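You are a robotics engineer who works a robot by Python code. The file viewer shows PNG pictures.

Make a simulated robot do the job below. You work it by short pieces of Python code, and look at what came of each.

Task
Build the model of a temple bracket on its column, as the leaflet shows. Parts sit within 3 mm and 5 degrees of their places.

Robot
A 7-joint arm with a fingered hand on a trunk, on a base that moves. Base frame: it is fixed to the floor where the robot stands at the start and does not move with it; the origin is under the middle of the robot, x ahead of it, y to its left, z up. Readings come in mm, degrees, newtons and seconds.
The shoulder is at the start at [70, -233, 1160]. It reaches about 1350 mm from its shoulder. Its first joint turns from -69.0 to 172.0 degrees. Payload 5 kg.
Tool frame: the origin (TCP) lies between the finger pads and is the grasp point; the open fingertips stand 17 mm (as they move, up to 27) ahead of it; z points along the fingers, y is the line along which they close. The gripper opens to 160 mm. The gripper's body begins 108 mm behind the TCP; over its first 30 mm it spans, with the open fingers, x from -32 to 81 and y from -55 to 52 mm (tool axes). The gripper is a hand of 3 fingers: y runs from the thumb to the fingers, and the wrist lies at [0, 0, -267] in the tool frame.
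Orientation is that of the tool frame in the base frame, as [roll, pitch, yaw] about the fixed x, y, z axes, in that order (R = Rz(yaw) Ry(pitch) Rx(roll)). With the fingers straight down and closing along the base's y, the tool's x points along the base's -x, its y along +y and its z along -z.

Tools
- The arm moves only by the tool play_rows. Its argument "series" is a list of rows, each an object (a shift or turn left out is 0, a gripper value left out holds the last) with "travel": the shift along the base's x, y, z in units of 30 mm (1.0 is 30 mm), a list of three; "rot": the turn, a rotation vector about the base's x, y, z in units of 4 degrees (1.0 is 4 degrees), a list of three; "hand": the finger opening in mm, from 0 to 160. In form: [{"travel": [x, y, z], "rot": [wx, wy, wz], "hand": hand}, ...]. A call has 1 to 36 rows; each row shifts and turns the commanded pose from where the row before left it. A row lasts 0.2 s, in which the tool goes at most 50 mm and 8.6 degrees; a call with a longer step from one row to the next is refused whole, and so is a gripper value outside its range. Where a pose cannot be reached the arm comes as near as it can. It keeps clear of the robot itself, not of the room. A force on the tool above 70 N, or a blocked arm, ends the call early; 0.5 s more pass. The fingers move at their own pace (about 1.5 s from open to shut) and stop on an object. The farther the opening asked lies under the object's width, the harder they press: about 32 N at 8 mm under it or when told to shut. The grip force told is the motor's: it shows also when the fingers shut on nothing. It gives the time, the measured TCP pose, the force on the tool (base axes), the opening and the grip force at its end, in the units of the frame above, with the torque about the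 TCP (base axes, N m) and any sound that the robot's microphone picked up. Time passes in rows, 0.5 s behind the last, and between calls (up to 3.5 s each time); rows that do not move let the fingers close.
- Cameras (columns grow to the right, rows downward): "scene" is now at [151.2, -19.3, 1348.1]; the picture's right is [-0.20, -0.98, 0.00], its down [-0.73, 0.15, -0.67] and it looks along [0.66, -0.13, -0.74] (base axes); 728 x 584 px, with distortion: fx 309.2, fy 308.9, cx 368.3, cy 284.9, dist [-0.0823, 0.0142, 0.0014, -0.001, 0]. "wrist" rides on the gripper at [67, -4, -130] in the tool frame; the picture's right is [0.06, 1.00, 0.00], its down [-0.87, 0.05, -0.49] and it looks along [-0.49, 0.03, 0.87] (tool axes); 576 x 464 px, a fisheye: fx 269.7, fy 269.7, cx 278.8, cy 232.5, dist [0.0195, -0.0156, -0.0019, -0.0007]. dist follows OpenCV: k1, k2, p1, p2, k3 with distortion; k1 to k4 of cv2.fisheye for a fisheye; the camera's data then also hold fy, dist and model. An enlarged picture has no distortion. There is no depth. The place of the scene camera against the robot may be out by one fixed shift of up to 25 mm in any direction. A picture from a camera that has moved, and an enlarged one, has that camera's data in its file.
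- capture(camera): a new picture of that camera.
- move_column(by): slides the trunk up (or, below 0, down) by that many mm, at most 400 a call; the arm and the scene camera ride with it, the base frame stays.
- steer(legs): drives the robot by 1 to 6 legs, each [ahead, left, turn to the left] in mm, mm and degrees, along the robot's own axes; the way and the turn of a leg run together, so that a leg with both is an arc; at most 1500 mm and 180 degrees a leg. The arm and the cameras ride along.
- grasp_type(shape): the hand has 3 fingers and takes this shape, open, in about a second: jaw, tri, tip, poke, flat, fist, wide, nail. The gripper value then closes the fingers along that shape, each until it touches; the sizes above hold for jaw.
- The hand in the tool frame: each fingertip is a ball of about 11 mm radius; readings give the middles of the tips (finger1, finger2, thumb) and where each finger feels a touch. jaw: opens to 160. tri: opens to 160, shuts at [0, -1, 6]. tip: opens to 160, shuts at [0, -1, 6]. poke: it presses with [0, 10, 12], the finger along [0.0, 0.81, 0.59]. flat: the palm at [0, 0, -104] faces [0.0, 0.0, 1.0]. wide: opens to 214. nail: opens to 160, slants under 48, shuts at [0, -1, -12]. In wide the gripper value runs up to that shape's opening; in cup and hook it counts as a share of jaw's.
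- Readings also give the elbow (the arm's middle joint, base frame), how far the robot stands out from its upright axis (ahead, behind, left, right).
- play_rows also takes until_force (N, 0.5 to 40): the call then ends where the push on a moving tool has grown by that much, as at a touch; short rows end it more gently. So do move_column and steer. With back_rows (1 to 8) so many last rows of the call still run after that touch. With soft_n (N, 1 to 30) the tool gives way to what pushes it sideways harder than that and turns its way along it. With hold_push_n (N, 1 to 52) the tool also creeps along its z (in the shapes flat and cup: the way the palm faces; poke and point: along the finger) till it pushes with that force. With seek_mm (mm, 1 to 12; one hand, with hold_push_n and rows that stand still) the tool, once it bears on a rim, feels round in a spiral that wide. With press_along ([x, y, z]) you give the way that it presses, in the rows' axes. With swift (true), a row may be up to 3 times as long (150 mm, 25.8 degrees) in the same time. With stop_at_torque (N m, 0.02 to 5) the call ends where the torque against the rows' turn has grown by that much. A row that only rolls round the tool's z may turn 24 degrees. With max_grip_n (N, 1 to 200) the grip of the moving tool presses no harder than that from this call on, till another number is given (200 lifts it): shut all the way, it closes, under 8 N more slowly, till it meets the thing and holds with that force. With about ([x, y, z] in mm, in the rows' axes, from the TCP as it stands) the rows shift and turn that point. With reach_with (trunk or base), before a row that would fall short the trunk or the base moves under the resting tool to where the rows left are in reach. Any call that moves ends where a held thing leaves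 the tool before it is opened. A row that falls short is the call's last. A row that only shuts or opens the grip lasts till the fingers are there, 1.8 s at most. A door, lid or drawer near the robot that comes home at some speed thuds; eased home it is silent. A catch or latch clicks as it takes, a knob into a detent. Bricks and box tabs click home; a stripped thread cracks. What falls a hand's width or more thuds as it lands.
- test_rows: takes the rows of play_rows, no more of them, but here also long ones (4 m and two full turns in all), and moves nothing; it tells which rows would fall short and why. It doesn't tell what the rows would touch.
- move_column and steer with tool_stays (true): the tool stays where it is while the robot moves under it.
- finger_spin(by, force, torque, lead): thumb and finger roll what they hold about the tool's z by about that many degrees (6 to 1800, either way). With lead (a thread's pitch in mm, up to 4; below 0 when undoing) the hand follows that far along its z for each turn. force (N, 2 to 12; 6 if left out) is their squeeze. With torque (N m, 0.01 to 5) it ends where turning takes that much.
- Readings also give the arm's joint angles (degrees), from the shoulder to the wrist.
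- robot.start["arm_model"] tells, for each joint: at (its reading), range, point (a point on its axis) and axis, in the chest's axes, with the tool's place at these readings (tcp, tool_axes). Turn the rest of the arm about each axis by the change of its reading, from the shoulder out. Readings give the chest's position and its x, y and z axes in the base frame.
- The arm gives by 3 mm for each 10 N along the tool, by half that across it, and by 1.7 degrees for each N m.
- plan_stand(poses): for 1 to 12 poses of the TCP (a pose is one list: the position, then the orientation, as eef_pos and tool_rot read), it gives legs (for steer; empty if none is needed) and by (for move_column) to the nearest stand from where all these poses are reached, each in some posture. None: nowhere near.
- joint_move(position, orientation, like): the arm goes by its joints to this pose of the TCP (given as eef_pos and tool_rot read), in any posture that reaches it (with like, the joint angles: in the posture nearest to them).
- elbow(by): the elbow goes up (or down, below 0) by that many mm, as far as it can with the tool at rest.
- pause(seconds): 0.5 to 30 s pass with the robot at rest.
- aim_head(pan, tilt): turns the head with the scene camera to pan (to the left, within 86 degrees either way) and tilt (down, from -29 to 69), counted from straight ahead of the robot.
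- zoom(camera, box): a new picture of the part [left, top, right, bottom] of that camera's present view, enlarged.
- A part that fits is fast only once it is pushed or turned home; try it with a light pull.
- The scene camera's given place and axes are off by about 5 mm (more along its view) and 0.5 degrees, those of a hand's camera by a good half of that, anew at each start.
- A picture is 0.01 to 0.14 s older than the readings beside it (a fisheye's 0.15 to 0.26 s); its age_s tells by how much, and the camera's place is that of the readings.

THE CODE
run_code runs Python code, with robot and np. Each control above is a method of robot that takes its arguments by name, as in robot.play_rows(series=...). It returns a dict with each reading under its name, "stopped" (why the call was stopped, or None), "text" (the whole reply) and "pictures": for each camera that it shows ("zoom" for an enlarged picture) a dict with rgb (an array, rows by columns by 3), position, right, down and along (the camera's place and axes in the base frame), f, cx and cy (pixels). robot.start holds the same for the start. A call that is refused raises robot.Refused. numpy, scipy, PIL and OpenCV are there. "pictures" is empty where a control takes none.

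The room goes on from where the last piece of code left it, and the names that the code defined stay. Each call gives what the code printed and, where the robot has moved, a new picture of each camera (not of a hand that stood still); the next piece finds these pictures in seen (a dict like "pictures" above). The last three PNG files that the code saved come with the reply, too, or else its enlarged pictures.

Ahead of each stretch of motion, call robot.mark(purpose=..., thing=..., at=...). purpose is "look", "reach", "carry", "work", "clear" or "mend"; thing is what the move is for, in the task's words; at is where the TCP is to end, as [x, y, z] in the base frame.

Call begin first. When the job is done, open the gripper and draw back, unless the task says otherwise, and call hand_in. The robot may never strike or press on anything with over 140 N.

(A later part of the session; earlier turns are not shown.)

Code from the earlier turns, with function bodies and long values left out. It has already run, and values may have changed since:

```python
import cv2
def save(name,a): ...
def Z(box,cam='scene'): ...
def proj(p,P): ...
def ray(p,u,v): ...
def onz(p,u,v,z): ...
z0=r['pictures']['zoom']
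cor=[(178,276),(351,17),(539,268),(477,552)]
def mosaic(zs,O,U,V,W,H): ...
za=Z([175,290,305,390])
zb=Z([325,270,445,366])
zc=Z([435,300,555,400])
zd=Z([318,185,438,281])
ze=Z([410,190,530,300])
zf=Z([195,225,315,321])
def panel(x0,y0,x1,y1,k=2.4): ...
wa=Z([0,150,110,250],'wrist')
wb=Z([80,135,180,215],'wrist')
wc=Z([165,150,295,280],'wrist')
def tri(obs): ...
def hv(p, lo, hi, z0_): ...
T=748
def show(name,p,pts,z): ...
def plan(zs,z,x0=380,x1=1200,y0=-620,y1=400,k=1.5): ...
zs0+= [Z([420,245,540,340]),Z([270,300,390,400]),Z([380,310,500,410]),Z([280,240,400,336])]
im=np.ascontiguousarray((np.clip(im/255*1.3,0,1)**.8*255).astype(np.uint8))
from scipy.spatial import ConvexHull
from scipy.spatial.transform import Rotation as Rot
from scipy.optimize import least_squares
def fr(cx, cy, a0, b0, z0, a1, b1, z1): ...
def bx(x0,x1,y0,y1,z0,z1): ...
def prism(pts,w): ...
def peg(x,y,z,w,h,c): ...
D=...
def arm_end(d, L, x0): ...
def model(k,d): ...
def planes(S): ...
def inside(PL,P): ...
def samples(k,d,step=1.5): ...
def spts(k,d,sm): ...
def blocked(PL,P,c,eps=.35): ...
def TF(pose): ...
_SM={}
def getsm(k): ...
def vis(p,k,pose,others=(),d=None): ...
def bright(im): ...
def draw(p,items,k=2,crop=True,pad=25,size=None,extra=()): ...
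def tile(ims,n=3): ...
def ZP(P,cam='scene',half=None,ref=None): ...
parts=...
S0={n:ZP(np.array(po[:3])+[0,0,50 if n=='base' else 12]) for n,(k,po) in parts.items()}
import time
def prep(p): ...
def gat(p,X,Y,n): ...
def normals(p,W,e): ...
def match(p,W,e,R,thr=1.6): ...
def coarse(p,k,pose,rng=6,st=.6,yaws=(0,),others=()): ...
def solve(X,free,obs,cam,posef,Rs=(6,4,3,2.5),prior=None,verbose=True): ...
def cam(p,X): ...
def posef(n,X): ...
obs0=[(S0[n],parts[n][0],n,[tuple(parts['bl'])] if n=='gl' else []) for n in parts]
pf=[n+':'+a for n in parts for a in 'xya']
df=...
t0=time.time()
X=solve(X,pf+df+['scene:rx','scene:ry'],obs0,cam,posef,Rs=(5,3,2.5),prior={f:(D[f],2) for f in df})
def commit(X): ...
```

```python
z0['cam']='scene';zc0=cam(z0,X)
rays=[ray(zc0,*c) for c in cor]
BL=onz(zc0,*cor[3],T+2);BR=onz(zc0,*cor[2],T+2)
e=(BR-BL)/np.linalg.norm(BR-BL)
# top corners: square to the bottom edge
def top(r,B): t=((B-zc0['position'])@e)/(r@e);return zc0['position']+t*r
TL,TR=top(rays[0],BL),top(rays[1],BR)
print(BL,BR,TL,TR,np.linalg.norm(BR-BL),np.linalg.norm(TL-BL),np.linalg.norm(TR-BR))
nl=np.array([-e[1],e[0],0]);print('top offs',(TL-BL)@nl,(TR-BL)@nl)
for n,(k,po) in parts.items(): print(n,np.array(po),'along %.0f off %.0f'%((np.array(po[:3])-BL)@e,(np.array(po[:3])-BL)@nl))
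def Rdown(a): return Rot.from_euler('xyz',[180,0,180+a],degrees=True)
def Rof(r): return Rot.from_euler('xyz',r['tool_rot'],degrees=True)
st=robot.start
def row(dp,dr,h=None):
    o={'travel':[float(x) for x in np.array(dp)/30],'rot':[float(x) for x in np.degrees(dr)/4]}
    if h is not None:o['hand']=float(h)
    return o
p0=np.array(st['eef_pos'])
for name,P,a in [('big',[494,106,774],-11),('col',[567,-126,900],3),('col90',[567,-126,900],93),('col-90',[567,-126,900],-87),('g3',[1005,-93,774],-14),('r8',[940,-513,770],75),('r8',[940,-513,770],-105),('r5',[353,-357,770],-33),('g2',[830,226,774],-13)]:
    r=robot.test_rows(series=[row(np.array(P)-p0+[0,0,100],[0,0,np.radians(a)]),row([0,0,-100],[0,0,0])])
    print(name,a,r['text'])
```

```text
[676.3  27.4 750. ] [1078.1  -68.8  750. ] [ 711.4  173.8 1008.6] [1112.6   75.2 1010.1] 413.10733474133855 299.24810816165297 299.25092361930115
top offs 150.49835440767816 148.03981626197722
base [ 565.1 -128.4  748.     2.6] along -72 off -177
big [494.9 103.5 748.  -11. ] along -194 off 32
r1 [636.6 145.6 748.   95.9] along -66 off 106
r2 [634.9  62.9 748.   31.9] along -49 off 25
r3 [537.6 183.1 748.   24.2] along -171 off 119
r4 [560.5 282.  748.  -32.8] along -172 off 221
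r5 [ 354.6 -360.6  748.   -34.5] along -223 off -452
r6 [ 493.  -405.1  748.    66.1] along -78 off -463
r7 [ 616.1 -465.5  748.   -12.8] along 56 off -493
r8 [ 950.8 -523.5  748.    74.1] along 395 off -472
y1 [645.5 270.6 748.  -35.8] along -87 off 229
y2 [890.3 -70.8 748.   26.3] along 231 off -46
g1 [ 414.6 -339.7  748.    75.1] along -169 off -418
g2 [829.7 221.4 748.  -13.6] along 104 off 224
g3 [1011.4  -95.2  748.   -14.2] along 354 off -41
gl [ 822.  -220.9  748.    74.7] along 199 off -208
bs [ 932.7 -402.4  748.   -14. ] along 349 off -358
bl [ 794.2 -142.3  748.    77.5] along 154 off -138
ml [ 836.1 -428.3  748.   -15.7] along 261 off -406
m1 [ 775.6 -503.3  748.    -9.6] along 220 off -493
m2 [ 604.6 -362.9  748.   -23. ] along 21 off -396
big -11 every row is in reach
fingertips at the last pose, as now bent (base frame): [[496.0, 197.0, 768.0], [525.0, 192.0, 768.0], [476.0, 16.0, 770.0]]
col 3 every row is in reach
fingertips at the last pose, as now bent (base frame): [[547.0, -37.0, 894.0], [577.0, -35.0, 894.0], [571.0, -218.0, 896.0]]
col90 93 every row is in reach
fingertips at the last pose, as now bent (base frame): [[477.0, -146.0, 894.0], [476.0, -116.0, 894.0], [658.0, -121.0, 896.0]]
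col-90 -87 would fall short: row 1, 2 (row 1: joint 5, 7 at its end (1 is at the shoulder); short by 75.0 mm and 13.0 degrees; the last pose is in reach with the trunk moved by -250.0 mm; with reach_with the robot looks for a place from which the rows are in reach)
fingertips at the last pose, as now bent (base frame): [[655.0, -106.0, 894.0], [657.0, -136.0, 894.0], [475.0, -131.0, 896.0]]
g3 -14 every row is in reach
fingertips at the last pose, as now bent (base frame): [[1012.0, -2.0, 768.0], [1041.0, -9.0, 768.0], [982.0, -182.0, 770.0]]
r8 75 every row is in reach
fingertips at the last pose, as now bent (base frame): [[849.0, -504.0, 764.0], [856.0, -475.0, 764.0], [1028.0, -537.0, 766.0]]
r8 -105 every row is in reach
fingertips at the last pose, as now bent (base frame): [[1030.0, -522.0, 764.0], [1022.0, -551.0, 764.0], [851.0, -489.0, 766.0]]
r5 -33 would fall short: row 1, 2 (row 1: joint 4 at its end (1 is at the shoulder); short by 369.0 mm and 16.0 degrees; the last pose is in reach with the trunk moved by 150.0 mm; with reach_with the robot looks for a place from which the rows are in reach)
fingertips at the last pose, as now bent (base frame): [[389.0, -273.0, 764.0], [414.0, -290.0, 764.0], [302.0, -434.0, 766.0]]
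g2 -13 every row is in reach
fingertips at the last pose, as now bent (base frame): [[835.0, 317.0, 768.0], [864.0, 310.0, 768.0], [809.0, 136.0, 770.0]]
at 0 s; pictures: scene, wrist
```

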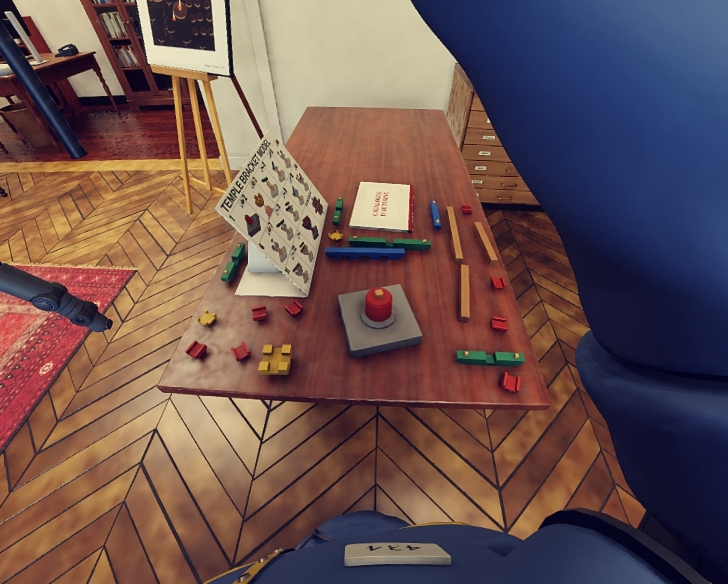

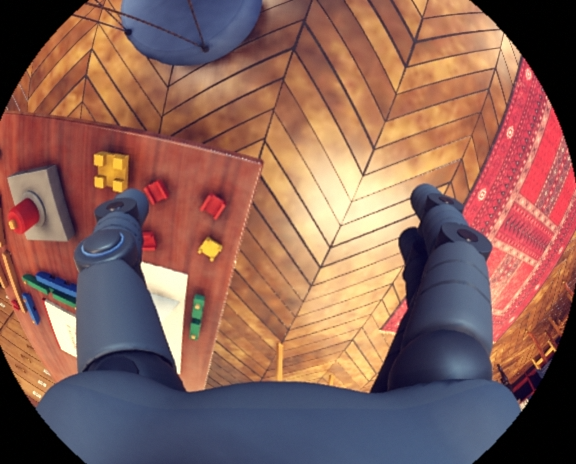

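```python
# keep the start's hand pictures for the calibration
def tag(p,c,r,i):
    p['cam']=c;p['id']=i;p['Rt']=Rof(r).as_matrix();p['tcp']=np.array(r['eef_pos']);return p
for w in (wa,wb,wc): tag(w,'wrist',st,'w0')
cur=st;LOG=[]
def brief(r):
    print('t %.1f'%r['time'],'pos',r['eef_pos'],'rot',r['tool_rot'],'F',r['wrist_force'],'M',r['moment'],'w',r['width'],'grip',r['finger_force'],'stopped:',r['stopped'])
    print('   tips',r['fingertips'],'j',r['joint angles'],'elbow',r['elbow'],'chest',r['chest position'])
    ex={k:v for k,v in r.items() if k not in st and k!='text'}
    if ex: print('  ',ex)
def path(wps,R1=None,hand=None,v=42,acc=14,blend=40,rot=(0,1),hf=(0,1),start=None,vend=0,wmax=7.8):
    """rows along a rounded polyline from the present pose; turn and opening run on the way"""
    p0=np.array(cur['eef_pos'],float) if start is None else np.array(start[0],float);R0=Rof(cur) if start is None else start[1]
    P=[p0]+[np.array(w,float) for w in wps];C=[P[0]]
    for i in range(1,len(P)-1):
        a,b=P[i-1]-P[i],P[i+1]-P[i];la,lb=np.linalg.norm(a),np.linalg.norm(b)
        ra=min(blend,la*(.9 if i==1 else .5));rb=min(blend,lb*(.9 if i==len(P)-2 else .5))
        A,B=P[i]+a/la*ra,P[i]+b/lb*rb
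        C+=[(1-t)**2*A+2*t*(1-t)*P[i]+t*t*B for t in np.linspace(0,1,15)]
    C=np.array(C+[P[-1]]);s=np.r_[0,np.cumsum(np.linalg.norm(np.diff(C,axis=0),axis=1)+1e-9)];L=s[-1]
    if R1 is None: rv=np.zeros(3)
    else:
        rv=(R1*R0.inv()).as_rotvec()
    ang=np.degrees(np.linalg.norm(rv))
    for n in range(1,200):
        i=np.arange(n);sp=np.minimum(np.minimum((i+.7)*acc,(n-i-.3)*acc+vend),v)
        if sp.sum()<L: continue
        u=np.r_[0,np.cumsum(sp)]/sp.sum()
        f=np.clip((u-rot[0])/(rot[1]-rot[0]),0,1)
        if np.diff(f).max()*ang<=wmax: break
    Q=np.c_[[np.interp(u*L,s,C[:,k]) for k in range(3)]].T
    rows=[]
    for i in range(n):
        h=None
        if hand is not None and u[i+1]>=hf[0]: h=hand
        rows.append(row(Q[i+1]-Q[i],rv*(f[i+1]-f[i]),h))
    return rows
def play(rows,**kw):
    global cur
    r=robot.play_rows(series=rows,**kw);cur=r;LOG.append({k:v for k,v in r.items() if k!='pictures'});brief(r);return r
tgt=[495,104,850]
rows=path([[490,130,930],tgt],Rdown(-11),hand=80,blend=80)
print(len(rows),robot.test_rows(series=rows)['text'])
robot.mark(purpose='reach',thing='big yellow block',at=tgt)
r=play(rows);print(r['text'])
```

```text
11 every row is in reach
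fingertips at the last pose, as now bent (base frame): [[497.0, 195.0, 844.0], [526.0, 190.0, 844.0], [477.0, 14.0, 846.0]]
t 3.3 pos [495.4, 104.7, 851.1] rot [179.9, -0.2, 168.9] F [-0.1, -0.2, -0.5] M [-0.03, -0.02, 0.01] w 78.7 grip 0.1 stopped: None
   tips [[14.8, 49.8, 6.2], [-15.9, 49.4, 5.8], [0.1, -51.6, 4.8]] j [117.7, 7.1, -110.8, 126.8, -60.2, 12.2, 129.0] elbow [572.6, -269.2, 1408.5] chest [4.2, -1.5, 1159.7]
   {"joints allow a turn about the tool's z of": [40.0, -300.0]}
time: 3.3
eef_pos: [495.4, 104.7, 851.1]
tool_rot: [179.9, -0.2, 168.9]
wrist_force: [-0.1, -0.2, -0.5]
moment: [-0.03, -0.02, 0.01]
width: 78.7
finger_force: 0.1
shape: jaw
fingertips: [[14.8, 49.8, 6.2], [-15.9, 49.4, 5.8], [0.1, -51.6, 4.8]]
joint angles: [117.7, 7.1, -110.8, 126.8, -60.2, 12.2, 129.0]
elbow: [572.6, -269.2, 1408.5]
joints allow a turn about the tool's z of: [40.0, -300.0]
trunk travel left (down, up): [-550.0, 390.0]
robot x, y, heading: [0.6, 3.4, -0.1]
stands out: [673.0, 280.0, 280.0, 367.0]
chest position: [4.2, -1.5, 1159.7]
chest axes: [[1.0, 0.0, -0.0042], [0.0, 1.0, 0.0017], [0.0042, -0.0017, 1.0]]
head pan, tilt: [-11.4, 47.7]
at 3 s; pictures: scene, wrist
```

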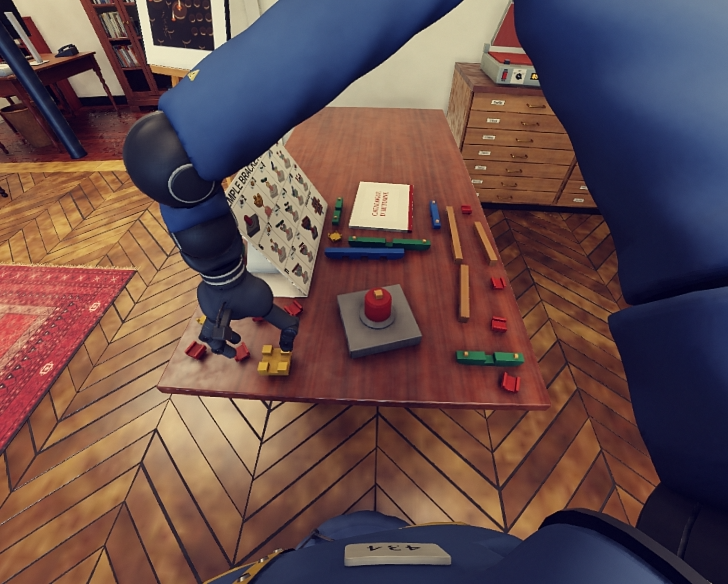

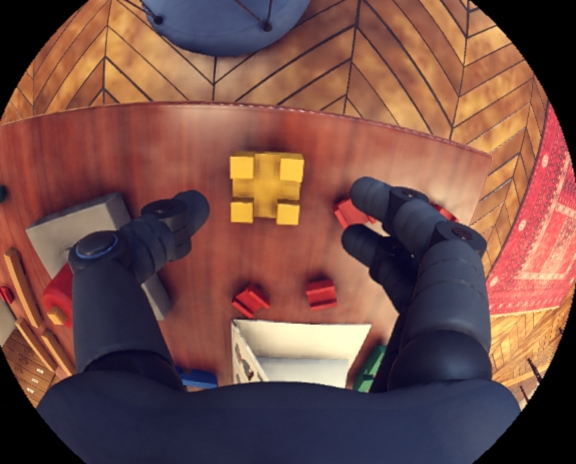

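```python
def handmask(p,dil=5):
    im=cv2.GaussianBlur(p['rgb'].astype(np.float32),(0,0),1.5)+4;R,G,B=im[...,0],im[...,1],im[...,2]
    if p['cam']=='wrist': m=(B>R*1.08)&(B<R*2.3)&(G>R*.85)&(G<B*.95)&(B-R<62)
    else: m=(B>R*.98)&(B<R*1.7)&(G>R*.85)&(G<B*1.08)&(im.max(2)<75)
    m=cv2.morphologyEx(m.astype(np.uint8),cv2.MORPH_OPEN,np.ones((11,11),np.uint8))
    m=cv2.morphologyEx(m,cv2.MORPH_CLOSE,np.ones((15,15),np.uint8))
    p['mask']=cv2.dilate(m,cv2.getStructuringElement(cv2.MORPH_ELLIPSE,(2*dil+1,2*dil+1)))>0;return p
NP=[0]
def fullpic(c): 
    return tag(robot.capture(camera=c)['pictures'][c],c,cur,None)
def ZW(P,i,half=40,c='wrist',ref=None):
    ref=cam(ref or fullpic(c),X);p=tag(ZP(P,c,half,ref),c,cur,i);return handmask(p)
def ctr(n,h=10): return np.array(parts[n][1][:3])+[0,0,h]
fw=fullpic('wrist')
W1={'big':ZW(ctr('big',25),'w1',50,ref=fw),'r1':ZW(ctr('r1'),'w1',ref=fw),'r2':ZW(ctr('r2'),'w1',ref=fw),'base':ZW(ctr('base',40),'w1',70,ref=fw)}
for w in (wa,wb,wc): handmask(w)
obsW=[(W1[n],parts[n][0],n,[]) for n in W1]+[(wa,'base','base',[]),(wb,'big','big',[]),(wb,'red','r3',[]),(wc,'red','r4',[]),(wc,'yel','y1',[])]
def showobs(obs,X,size=400,n=4,name='a.png',pf=None):
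    ims=[]
    for p,k,nm,oth in obs:
        q=cam(p,X)
        if p.get('mask') is not None:
            q['rgb']=p['rgb'].copy();ed=p['mask']&~(cv2.erode(p['mask'].astype(np.uint8),np.ones((3,3),np.uint8))>0);q['rgb'][ed]=(255,0,255)
        ims.append(draw(q,[(k,(pf or posef)(nm,X))],size=size,extra=oth))
    save(name,tile(ims,n))
showobs(obsW,X)
```

```text
at 3 s; pictures: a.png
```

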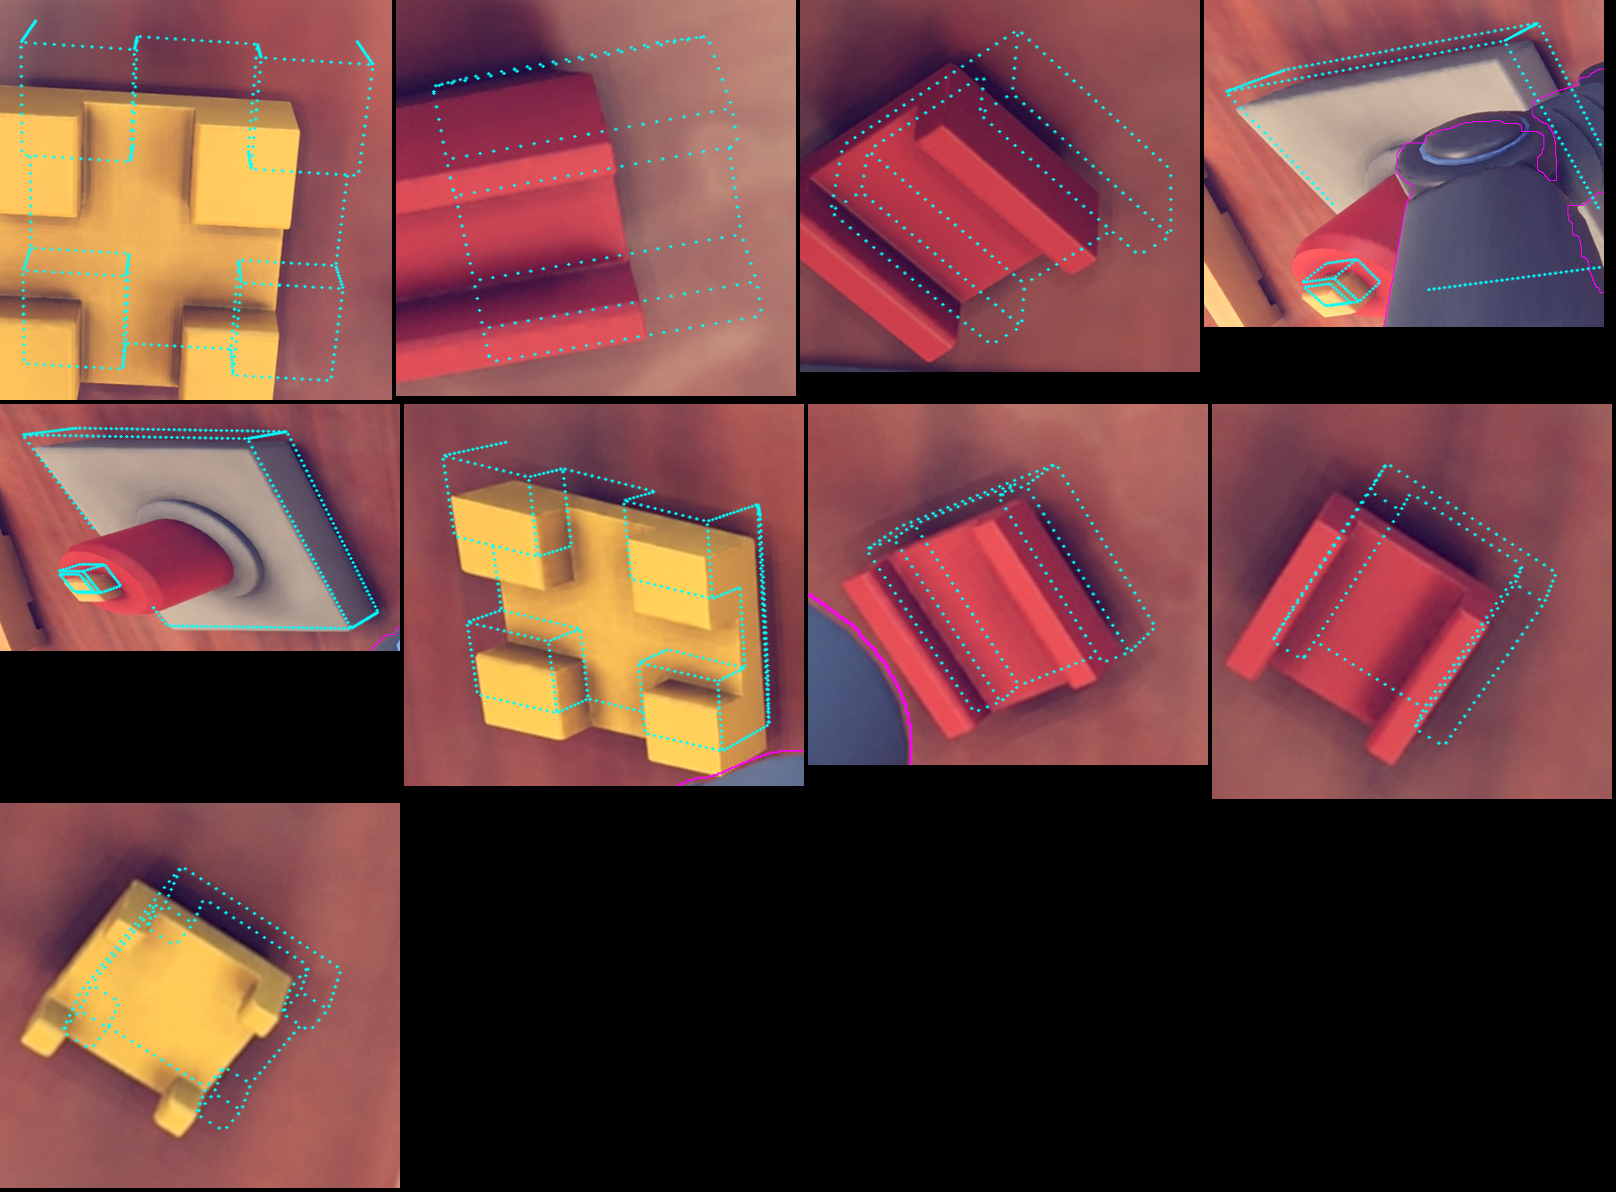

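```python
res=[]
for p,k,nm,oth in obsW:
    q=cam(p,X);prep(p);q['g']=p['g'];po=coarse(q,k,parts[nm][1],rng=20,st=.8)
    c=np.array(po[:3])+[0,0,{'base':30,'big':30}.get(k,14)]
    res.append((nm,q['position'],c,np.array(parts[nm][1][:3])+[0,0,c[2]-po[2]]));print(nm,p['id'],np.array(po)-parts[nm][1])
C0=cam(S0['big'],X)['position']
def f(x):
    o=[]
    for nm,c,a,b in res:
        b2=C0+x[:3]+(b-C0)*(1+x[3]/100);d=(a-c)/np.linalg.norm(a-c);o+=list(np.cross(b2-c,d))
    return o
s=least_squares(f,[0,0,0,0],loss='soft_l1');print(s.x,np.array(f(s.x)).reshape(-1,3))
```

```text
big w1 [  7.2 -10.4   0.    0. ]
r1 w1 [  2.4 -12.    0.    0. ]
r2 w1 [ 4.  -8.8  0.   0. ]
base w1 [ 8.8 -4.8  0.   0. ]
base w0 [ 7.2 -1.6  0.   0. ]
big w0 [ 8.  -1.6  0.   0. ]
r3 w0 [ 5.6 -5.6  0.   0. ]
r4 w0 [ 4.8 -8.8  0.   0. ]
y1 w0 [ 2.4 -8.   0.   0. ]
[  9.5 -11.2  -6.9   0.2] [[-0.3  0.1 -0.1]
 [-0.3  0.2 -0.3]
 [-0.  -0.9  0.2]
 [-1.9 -2.4  1.6]
 [-0.7 -0.5  0.3]
 [ 2.7 -0.2  1. ]
 [ 0.9  1.2 -0.2]
 [-0.3  1.6 -0.5]
 [ 0.2  2.2 -0.4]]
at 3 s; pictures: none, as the robot has not moved
```

```python
def strip(X): return {k:v for k,v in X.items() if k[0]!='_'}
X=strip(X);sh=s.x[:3];sc=1+s.x[3]/100
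X1=dict(X)
for a,v in zip('xyz',sh): X1['scene:d'+a]+=v
for n in parts:
    b=C0+sh+(np.array(parts[n][1][:3])-C0)*sc;X1[n+':x'],X1[n+':y']=b[:2];X1['T']=b[2]
D6=('dx','dy','dz','rx','ry','rz')
def addid(X,i):
    for a in D6: X.setdefault(i+':'+a,0.)
    return [i+':'+a for a in D6]
ids=addid(X1,'w0')+addid(X1,'w1')
cf=[c+':'+a for c in('scene','wrist') for a in D6]
PR={f:(0,(15 if f[0]=='s' else 2.5) if ':d' in f else (.5 if f[0]=='s' else .3)) for f in cf}
def idprior(ids,t=.3,r=.05): return {f:(0,t if ':d' in f else r) for f in ids}
df=df+['aC'];df2=df+['gH','rH','yH']
pr={**PR,**idprior(ids),**{f:(D[f],1.5) for f in df2}}
t0=time.time()
X1=solve(X1,pf+cf+ids+['T'],obs0+obsW,cam,posef,Rs=(14,10,7),prior=pr)
X1=solve(X1,pf+cf+ids+['T']+df2,obs0+obsW,cam,posef,Rs=(6,4,3,2.5),prior=pr)
def pX(X,fs): print({f:(round(float(X[f]),2),round(float(X['_sd'].get(f,0)),2)) for f in fs})
print(time.time()-t0);pX(X1,cf+ids+['T']);pX(X1,df2);pX(X1,['big:x','big:y','big:a','base:x','base:y','base:a']);print(np.round(X1['_r'],2).tolist())
showobs(obsW,X1)
```

```text
n 9388 median px 0.44
n 8831 median px 0.29
8.364368915557861
{'scene:dx': (5.84, 1.93), 'scene:dy': (-12.74, 2.07), 'scene:dz': (-8.42, 2.65), 'scene:rx': (-0.39, 0.06), 'scene:ry': (-0.18, 0.06), 'scene:rz': (0.27, 0.14), 'wrist:dx': (4.26, 1.96), 'wrist:dy': (-0.62, 1.99), 'wrist:dz': (-0.14, 2.45), 'wrist:rx': (0.11, 0.07), 'wrist:ry': (-0.04, 0.09), 'wrist:rz': (0.06, 0.14), 'w0:dx': (0.07, 0.29), 'w0:dy': (-0.23, 0.29), 'w0:dz': (0.23, 0.29), 'w0:rx': (-0.04, 0.04), 'w0:ry': (-0.04, 0.05), 'w0:rz': (0.01, 0.04), 'w1:dx': (-0.08, 0.29), 'w1:dy': (0.25, 0.29), 'w1:dz': (-0.23, 0.29), 'w1:rx': (0.04, 0.04), 'w1:ry': (0.03, 0.05), 'w1:rz': (-0.01, 0.04), 'T': (740.53, 2.56)}
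{'bW': (158.99, 0.36), 'bH': (30.7, 0.42), 'cH': (92.57, 0.9), 'PW': (15.89, 0.29), 'PH': (12.98, 0.87), 'gW': (57.63, 0.14), 'gT': (11.69, 0.48), 'gF': (21.12, 0.41), 'gS': (20.71, 0.09), 'rL': (31.66, 0.1), 'rW': (31.69, 0.1), 'rT': (4.8, 0.4), 'rF': (9.44, 0.39), 'rS': (21.22, 0.13), 'yW': (31.7, 0.17), 'yT': (4.88, 0.46), 'yF': (9.51, 0.43), 'yS': (20.7, 0.24), 'w': (19.59, 0.09), 'aH': (25.2, 0.16), 'aE': (9.21, 0.55), 'aN': (20.79, 0.21), 'aD': (13.12, 0.2), 'sL': (142.42, 0.4), 'lL': (237.71, 0.58), 'uL': (222.0, 0.54), 'sp': (53.59, 0.16), 'lp': (101.16, 0.3), 'pw': (7.89, 0.16), 'ph': (6.9, 0.19), 'mH': (22.98, 0.32), 'mL': (256.06, 0.98), 'mS': (177.88, 0.62), 'mN': (33.39, 1.17), 'mD': (3.73, 0.6), 'aC': (23.77, 1.05), 'gH': (32.86, 0.41), 'rH': (17.38, 0.39), 'yH': (17.19, 0.46)}
{'big:x': (502.39, 2.01), 'big:y': (91.42, 2.08), 'big:a': (-10.75, 0.16), 'base:x': (570.99, 2.12), 'base:y': (-140.38, 2.21), 'base:a': (3.0, 0.16)}
[0.41, 0.37, 0.34, 0.53, 0.52, 0.5, 0.4, 0.23, 0.34, 0.22, 0.25, 0.27, 0.21, 0.29, 0.3, 0.2, 0.11, 0.16, 0.18, 0.15, 0.14, 0.5, 0.15, 0.41, 0.42, 0.51, 0.38, 0.33, 0.31, 0.36]
at 3 s; pictures: a.png
```

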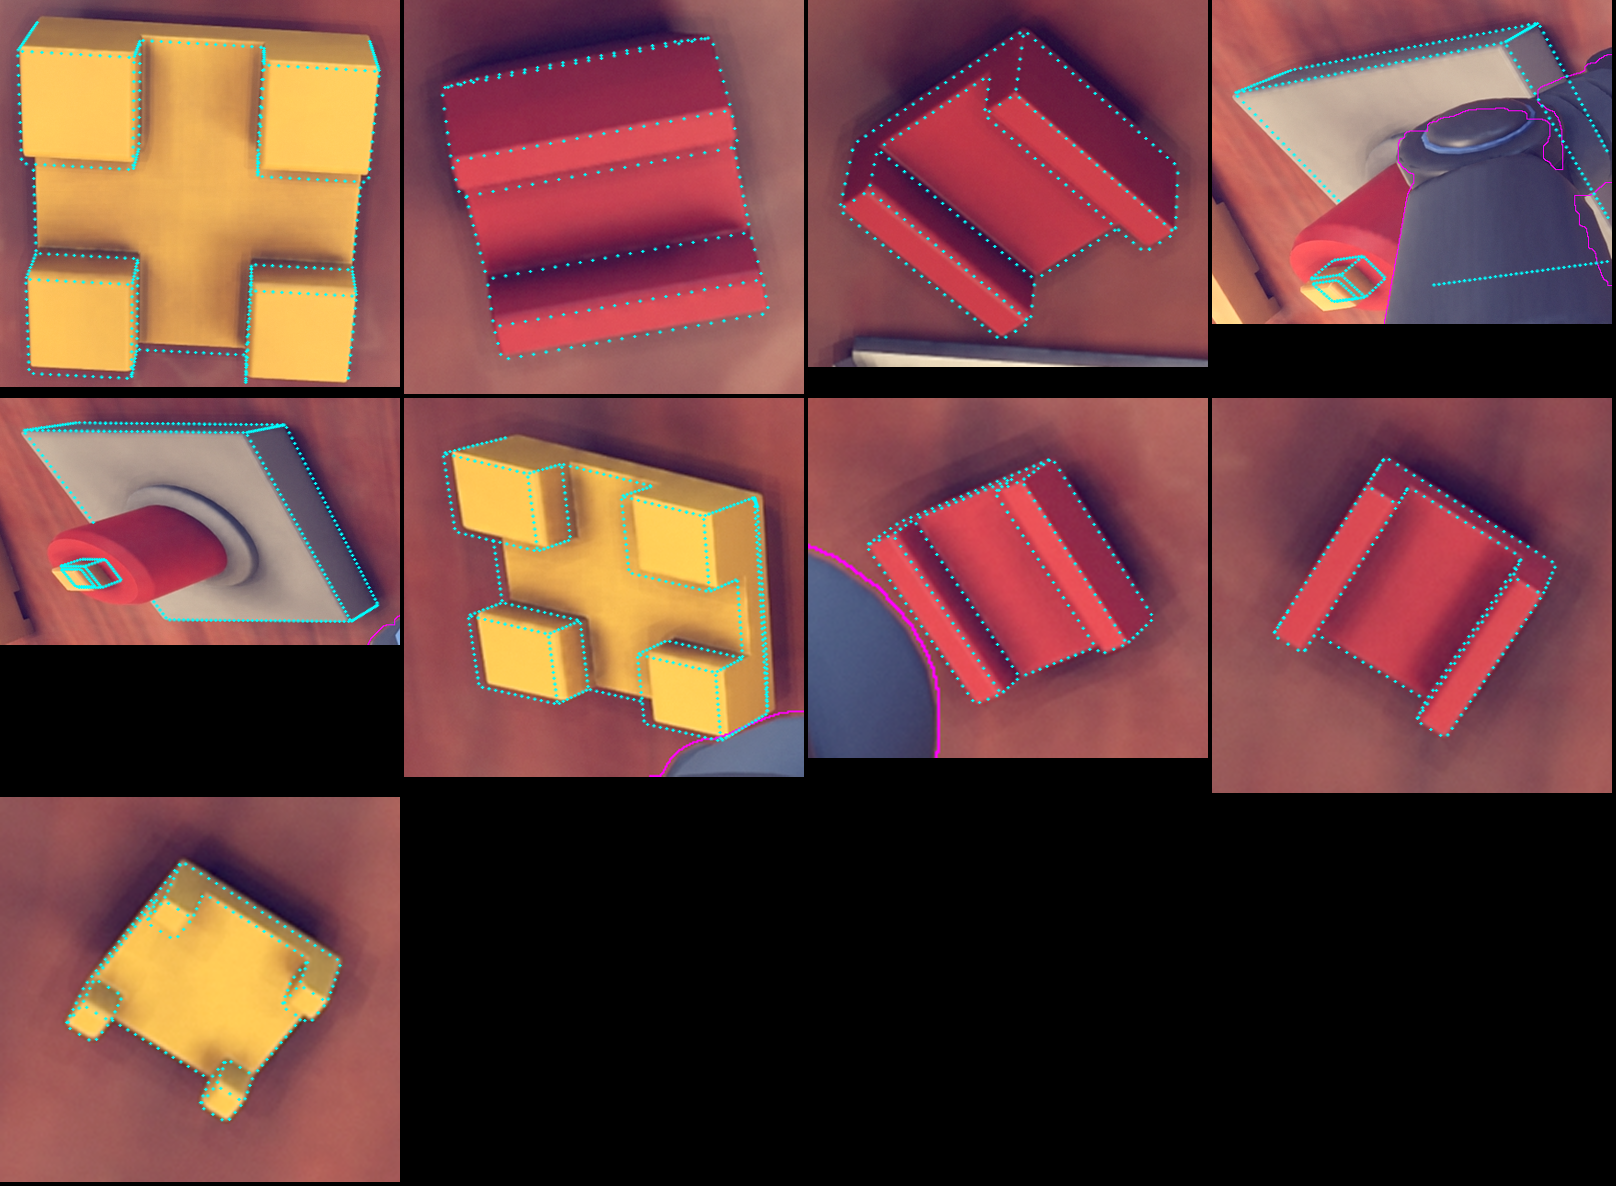

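```python
X1=strip(X1);X1.update(cH=97,gH=30,gF=18.3,gT=9,gB=44,PH=12.5)
X1['big:x']+=1
for f in D: D[f]=X1[f]
_SM.clear()
pr={**PR,**idprior(ids),**{f:(D[f],4) for f in df2}}
X1=solve(X1,pf+cf+ids+['T']+df2,obs0+obsW,cam,posef,Rs=(10,8,6,4,3,2.5),prior=pr)
pX(X1,cf+ids+['T']);pX(X1,df2);pX(X1,['big:x','big:y','big:a','base:x','base:y','base:a']);print(np.round(X1['_r'],2).tolist())
showobs(obsW+obs0[:2],X1)
```

```text
n 9131 median px 0.26
{'scene:dx': (6.73, 1.91), 'scene:dy': (-12.54, 2.06), 'scene:dz': (-8.17, 2.66), 'scene:rx': (-0.43, 0.06), 'scene:ry': (-0.28, 0.06), 'scene:rz': (0.21, 0.14), 'wrist:dx': (2.45, 2.0), 'wrist:dy': (0.04, 2.0), 'wrist:dz': (-0.16, 2.45), 'wrist:rx': (0.21, 0.07), 'wrist:ry': (-0.17, 0.09), 'wrist:rz': (0.13, 0.14), 'w0:dx': (0.02, 0.29), 'w0:dy': (-0.12, 0.29), 'w0:dz': (0.18, 0.29), 'w0:rx': (-0.03, 0.04), 'w0:ry': (-0.03, 0.05), 'w0:rz': (0.01, 0.04), 'w1:dx': (-0.03, 0.29), 'w1:dy': (0.13, 0.29), 'w1:dz': (-0.18, 0.29), 'w1:rx': (0.03, 0.04), 'w1:ry': (0.02, 0.05), 'w1:rz': (-0.01, 0.04), 'T': (742.91, 2.57)}
{'bW': (159.1, 0.39), 'bH': (29.28, 0.34), 'cH': (95.17, 0.51), 'PW': (16.04, 0.22), 'PH': (12.04, 0.39), 'gW': (57.7, 0.14), 'gT': (9.32, 0.41), 'gF': (18.91, 0.4), 'gS': (20.74, 0.09), 'rL': (31.71, 0.1), 'rW': (31.77, 0.11), 'rT': (2.56, 0.46), 'rF': (7.25, 0.46), 'rS': (21.14, 0.13), 'yW': (31.75, 0.17), 'yT': (2.86, 0.61), 'yF': (7.52, 0.58), 'yS': (20.74, 0.23), 'w': (19.57, 0.09), 'aH': (25.17, 0.16), 'aE': (9.88, 0.55), 'aN': (20.75, 0.21), 'aD': (13.1, 0.2), 'sL': (142.27, 0.45), 'lL': (237.39, 0.69), 'uL': (221.67, 0.64), 'sp': (53.51, 0.18), 'lp': (101.02, 0.33), 'pw': (7.86, 0.17), 'ph': (6.84, 0.2), 'mH': (22.83, 0.33), 'mL': (257.06, 1.19), 'mS': (178.09, 0.71), 'mN': (33.86, 1.59), 'mD': (3.64, 0.63), 'aC': (26.31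, 1.36), 'gH': (30.58, 0.4), 'rH': (15.15, 0.45), 'yH': (15.18, 0.61)}
{'big:x': (504.75, 2.08), 'big:y': (90.97, 2.08), 'big:a': (-10.81, 0.16), 'base:x': (572.94, 2.2), 'base:y': (-140.97, 2.21), 'base:a': (2.95, 0.16)}
[0.42, 0.37, 0.36, 0.44, 0.53, 0.43, 0.43, 0.23, 0.33, 0.23, 0.23, 0.21, 0.16, 0.27, 0.3, 0.2, 0.09, 0.16, 0.12, 0.15, 0.14, 0.47, 0.16, 0.29, 0.35, 0.3, 0.38, 0.32, 0.26, 0.38]
at 3 s; pictures: a.png
```

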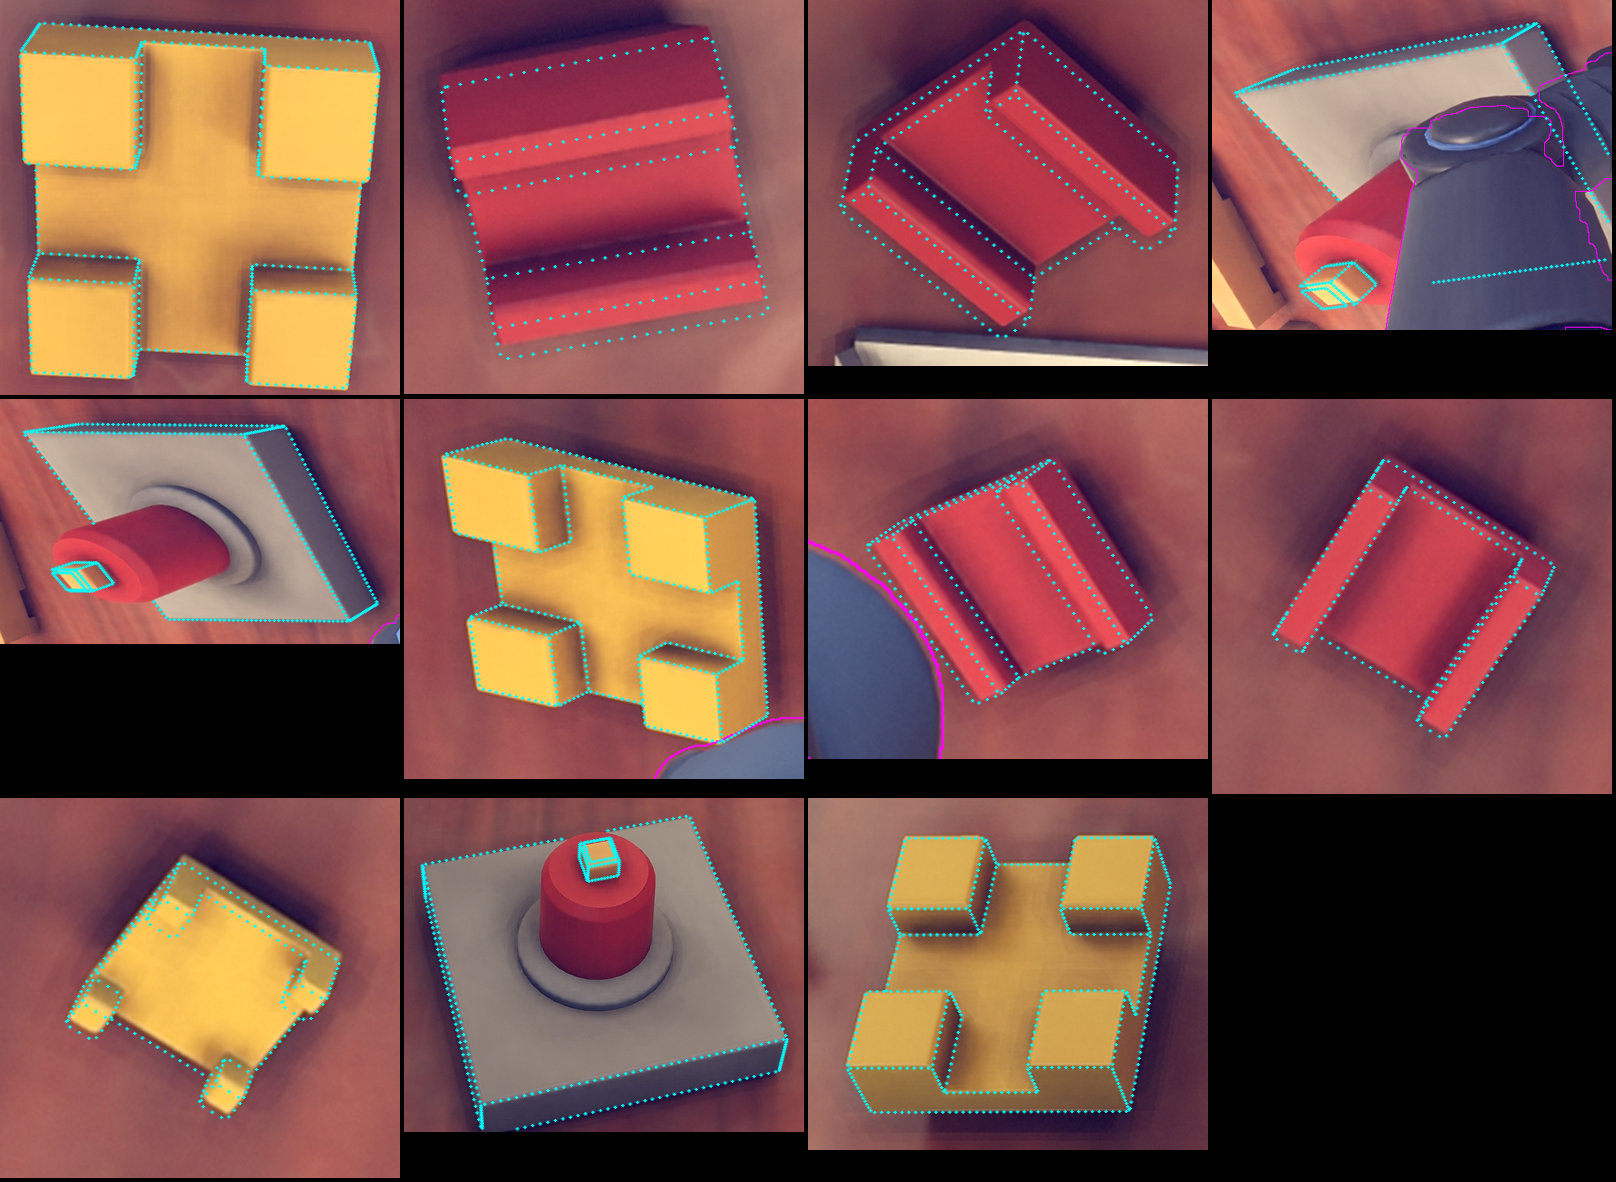

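```python
def fit1(q,k,po,oth=(),free=(0,1,2,3),Rs=(8,5,3,2.5),sig=None,d=None,ret=False):
    """pose of one part in one or more corrected pictures"""
    qs=q if isinstance(q,list) else [q];d=d or D
    po=np.array(list(po)+[0]*(6-len(po)),float);p0=po.copy();sig=np.array(sig if sig is not None else [20,20,20,20,5,5],float);free=list(free)
    for R in Rs:
        M=[]
        for q in qs:
            sm,W,e=vis(q,k,po,oth,d)
            if len(W)<3: M.append((q,sm[:0],np.zeros((0,2)),np.zeros((0,2)),np.zeros(0),np.zeros((0,3))));continue
            ok,uv,n,w=match(q,W,e,R);M.append((q,sm[ok],uv[ok],n[ok],w[ok],spts(k,d,sm[ok])[0]))
        def f(po):
            Rm,t=TF(po);return np.concatenate([((proj(q,P@Rm.T+t)-uv)*n).sum(1)*w for q,sm,uv,n,w,P in M if len(P)])
        for it in range(4):
            r=f(po);J=np.array([(f(po+np.eye(6)[j]*.01)-r)/.01 for j in free]).T
            w=1/(1+(r/max(.7,R/3))**2)/8
            H=(J*w[:,None]).T@J+np.diag(1/sig[free]**2);po[free]-=np.linalg.solve(H,(J*w[:,None]).T@r+(po-p0)[free]/sig[free]**2)
    info=dict(n=len(r),med=float(np.median(np.abs(r))),sd=np.sqrt(np.diag(np.linalg.inv(H))),M=M,r=r)
    return (po,info) if ret else po
def camq(p,X): prep(p);return cam(p,X)
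def getM(obs,X,pf=None,rng=3):
    out=[]
    for p,k,nm,oth in obs:
        q=camq(p,X);po=coarse(q,k,(pf or posef)(nm,X),rng=rng,st=.3,others=oth)
        po,I=fit1(q,k,po,oth,Rs=(4,3,2.5),ret=True,d=X)
        _,sm,uv,n,w,P=I['M'][0];g=np.abs(I['r'])<1.5
        out.append((p,k,nm,sm[g],uv[g],n[g],w[g],P[g]))
    return out
def gsolve(X,free,M,prior,pf=None,its=4,verbose=True):
    X=strip(X);X0=dict(X);pf=pf or posef
    def one(m,X,P):
        p,k,nm,sm,q,n,w,_=m
        Rm,t=TF(pf(nm,X));return ((proj(cam(p,X),P@Rm.T+t)-q)*n).sum(1)*w
    for it in range(its):
        Ps=[spts(m[1],X,m[3])[0] for m in M]
        r0=[one(m,X,P) for m,P in zip(M,Ps)];r=np.concatenate(r0);J=np.zeros((len(r),len(free)));of=np.cumsum([0]+[len(a) for a in r0])
        for j,f in enumerate(free):
            X2=dict(X);X2[f]+=.01
            for mi,m in enumerate(M):
                if ':' in f and f.split(':')[0] not in(m[2],m[0].get('id'),m[0].get('cam')): continue
                J[of[mi]:of[mi+1],j]=(one(m,X2,spts(m[1],X2,m[3])[0] if f in D else Ps[mi])-r0[mi])/.01
        w=1/(1+(r/(20 if it==0 else 1.5))**2)/8
        Hs=(J*w[:,None]).T@J;g=(J*w[:,None]).T@r
        for j,f in enumerate(free):
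            mu,sg=prior.get(f,(X0[f],20));Hs[j,j]+=1/sg**2;g[j]+=(X[f]-mu)/sg**2
        dx=-np.linalg.solve(Hs,g)
        for j,f in enumerate(free): X[f]+=dx[j]
    X['_sd']=dict(zip(free,np.sqrt(np.diag(np.linalg.inv(Hs)))));X['_r']=[float(np.median(np.abs(a))) if len(a) else -1 for a in r0]
    if verbose: print('n',len(r),'median px %.2f'%np.median(np.abs(r)))
    return X
for f in D: D[f]=X1[f]
MM=getM(obs0+obsW,X1)
X2=gsolve(X1,pf+cf+ids+['T']+df2,MM,pr)
pX(X2,cf+ids+['T']);pX(X2,df2);pX(X2,['big:x','big:y','big:a','base:x','base:y','base:a']);print(np.round(X2['_r'],2).tolist())
showobs(obsW+obs0[:3],X2)
```

```text
n 8765 median px 0.26
{'scene:dx': (6.73, 1.88), 'scene:dy': (-12.36, 2.02), 'scene:dz': (-8.29, 2.64), 'scene:rx': (-0.45, 0.06), 'scene:ry': (-0.3, 0.06), 'scene:rz': (0.19, 0.14), 'wrist:dx': (2.19, 1.99), 'wrist:dy': (0.04, 2.0), 'wrist:dz': (-0.2, 2.45), 'wrist:rx': (0.22, 0.07), 'wrist:ry': (-0.17, 0.08), 'wrist:rz': (0.15, 0.13), 'w0:dx': (0.01, 0.29), 'w0:dy': (-0.14, 0.29), 'w0:dz': (0.21, 0.28), 'w0:rx': (-0.02, 0.04), 'w0:ry': (-0.04, 0.05), 'w0:rz': (0.01, 0.04), 'w1:dx': (-0.01, 0.29), 'w1:dy': (0.14, 0.29), 'w1:dz': (-0.21, 0.28), 'w1:rx': (0.02, 0.04), 'w1:ry': (0.03, 0.05), 'w1:rz': (-0.01, 0.04), 'T': (742.96, 2.56)}
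{'bW': (159.14, 0.37), 'bH': (29.26, 0.31), 'cH': (95.24, 0.47), 'PW': (16.02, 0.2), 'PH': (11.97, 0.36), 'gW': (57.72, 0.14), 'gT': (9.2, 0.39), 'gF': (18.79, 0.37), 'gS': (20.76, 0.08), 'rL': (31.71, 0.1), 'rW': (31.78, 0.1), 'rT': (2.32, 0.43), 'rF': (7.08, 0.43), 'rS': (21.03, 0.12), 'yW': (31.76, 0.16), 'yT': (2.63, 0.57), 'yF': (7.31, 0.54), 'yS': (20.74, 0.21), 'w': (19.57, 0.09), 'aH': (25.16, 0.16), 'aE': (9.91, 0.52), 'aN': (20.73, 0.19), 'aD': (13.07, 0.19), 'sL': (142.35, 0.42), 'lL': (237.47, 0.67), 'uL': (221.72, 0.62), 'sp': (53.52, 0.17), 'lp': (101.06, 0.3), 'pw': (7.86, 0.15), 'ph': (6.87, 0.18), 'mH': (22.87, 0.3), 'mL': (257.35, 1.15), 'mS': (178.22, 0.68), 'mN': (33.94, 1.51), 'mD': (3.67, 0.61), 'aC': (26.33, 1.29), 'gH': (30.41, 0.37), 'rH': (14.89, 0.42), 'yH': (14.92, 0.56)}
{'big:x': (505.03, 2.07), 'big:y': (90.83, 2.07), 'big:a': (-10.84, 0.15), 'base:x': (573.12, 2.19), 'base:y': (-141.18, 2.21), 'base:a': (2.94, 0.15)}
[0.39, 0.39, 0.36, 0.35, 0.47, 0.4, 0.41, 0.36, 0.34, 0.24, 0.25, 0.21, 0.15, 0.27, 0.28, 0.18, 0.09, 0.16, 0.12, 0.15, 0.15, 0.44, 0.14, 0.27, 0.29, 0.28, 0.38, 0.38, 0.25, 0.35]
at 3 s; pictures: a.png
```

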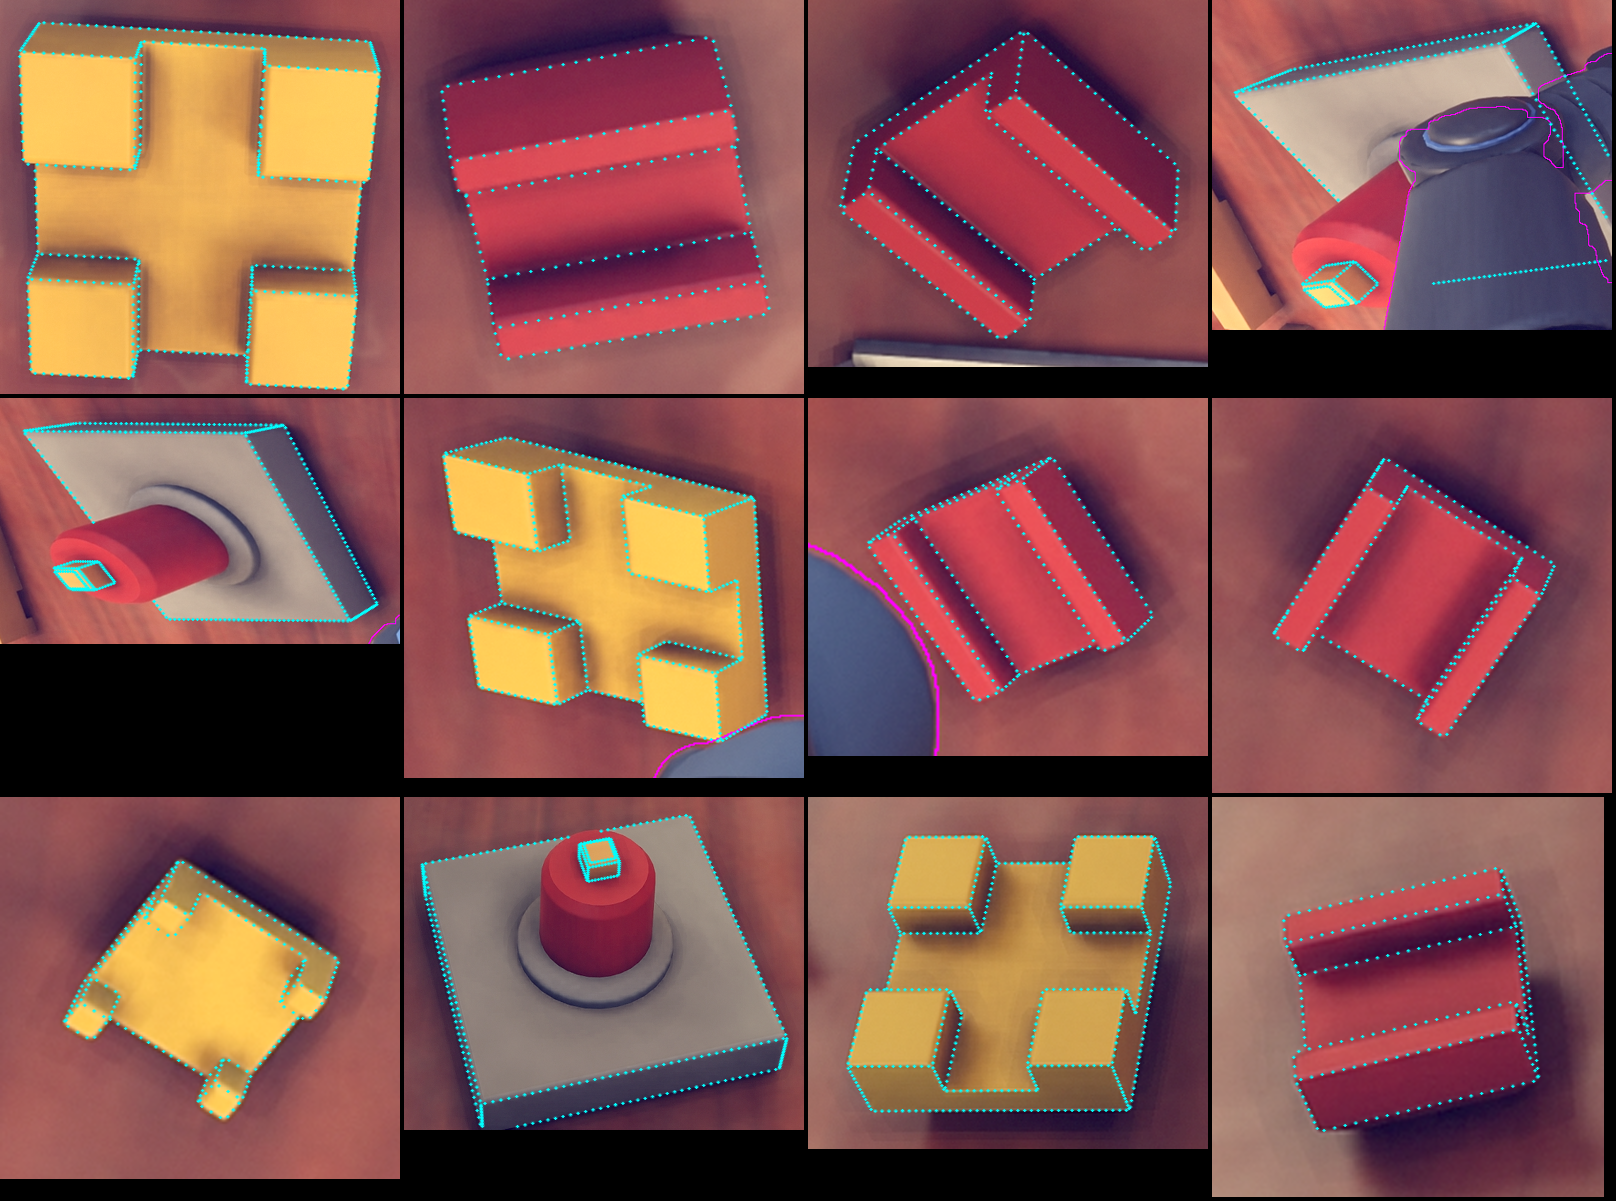

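```python
X=strip(X2);commit(X);_SM.clear()
def tipsW(r): return np.array(r['fingertips'])@Rof(r).as_matrix().T+r['eef_pos']
def circ(q,c,rad=11,n=72):
    d=c-q['position'];L=np.linalg.norm(d);d/=L;a=np.cross(d,[0,0,1.]);a/=np.linalg.norm(a);b=np.cross(d,a)
    t=np.arange(n)*2*np.pi/n;rr=rad*np.sqrt(1-(rad/L)**2)
    return c-d*rad*rad/L+rr*(np.outer(np.cos(t),a)+np.outer(np.sin(t),b)),np.outer(-np.sin(t),a)+np.outer(np.cos(t),b)
def showtips(ps,r,k=1):
    ims=[]
    for p in ps:
        q=cam(p,X);im=bright(p['rgb']);im=np.ascontiguousarray((np.clip(im/255*1.3,0,1)**.8*255).astype(np.uint8))
        for c in tipsW(r):
            for u,v in proj(q,circ(q,c)[0]): cv2.circle(im,(int(u*16),int(v*16)),16,(0,255,255),-1,cv2.LINE_AA,4)
        ims.append(im)
    return tile(ims,3)
tw=tipsW(cur)
TP1=[ZW(tw[2],'w1',45,ref=fw),ZW((tw[0]+tw[1])/2,'w1',55,ref=fw),ZW(np.array(cur['eef_pos']),None,60,'scene')]
save('a.png',showtips(TP1,cur))
```

```text
at 3 s; pictures: a.png
```

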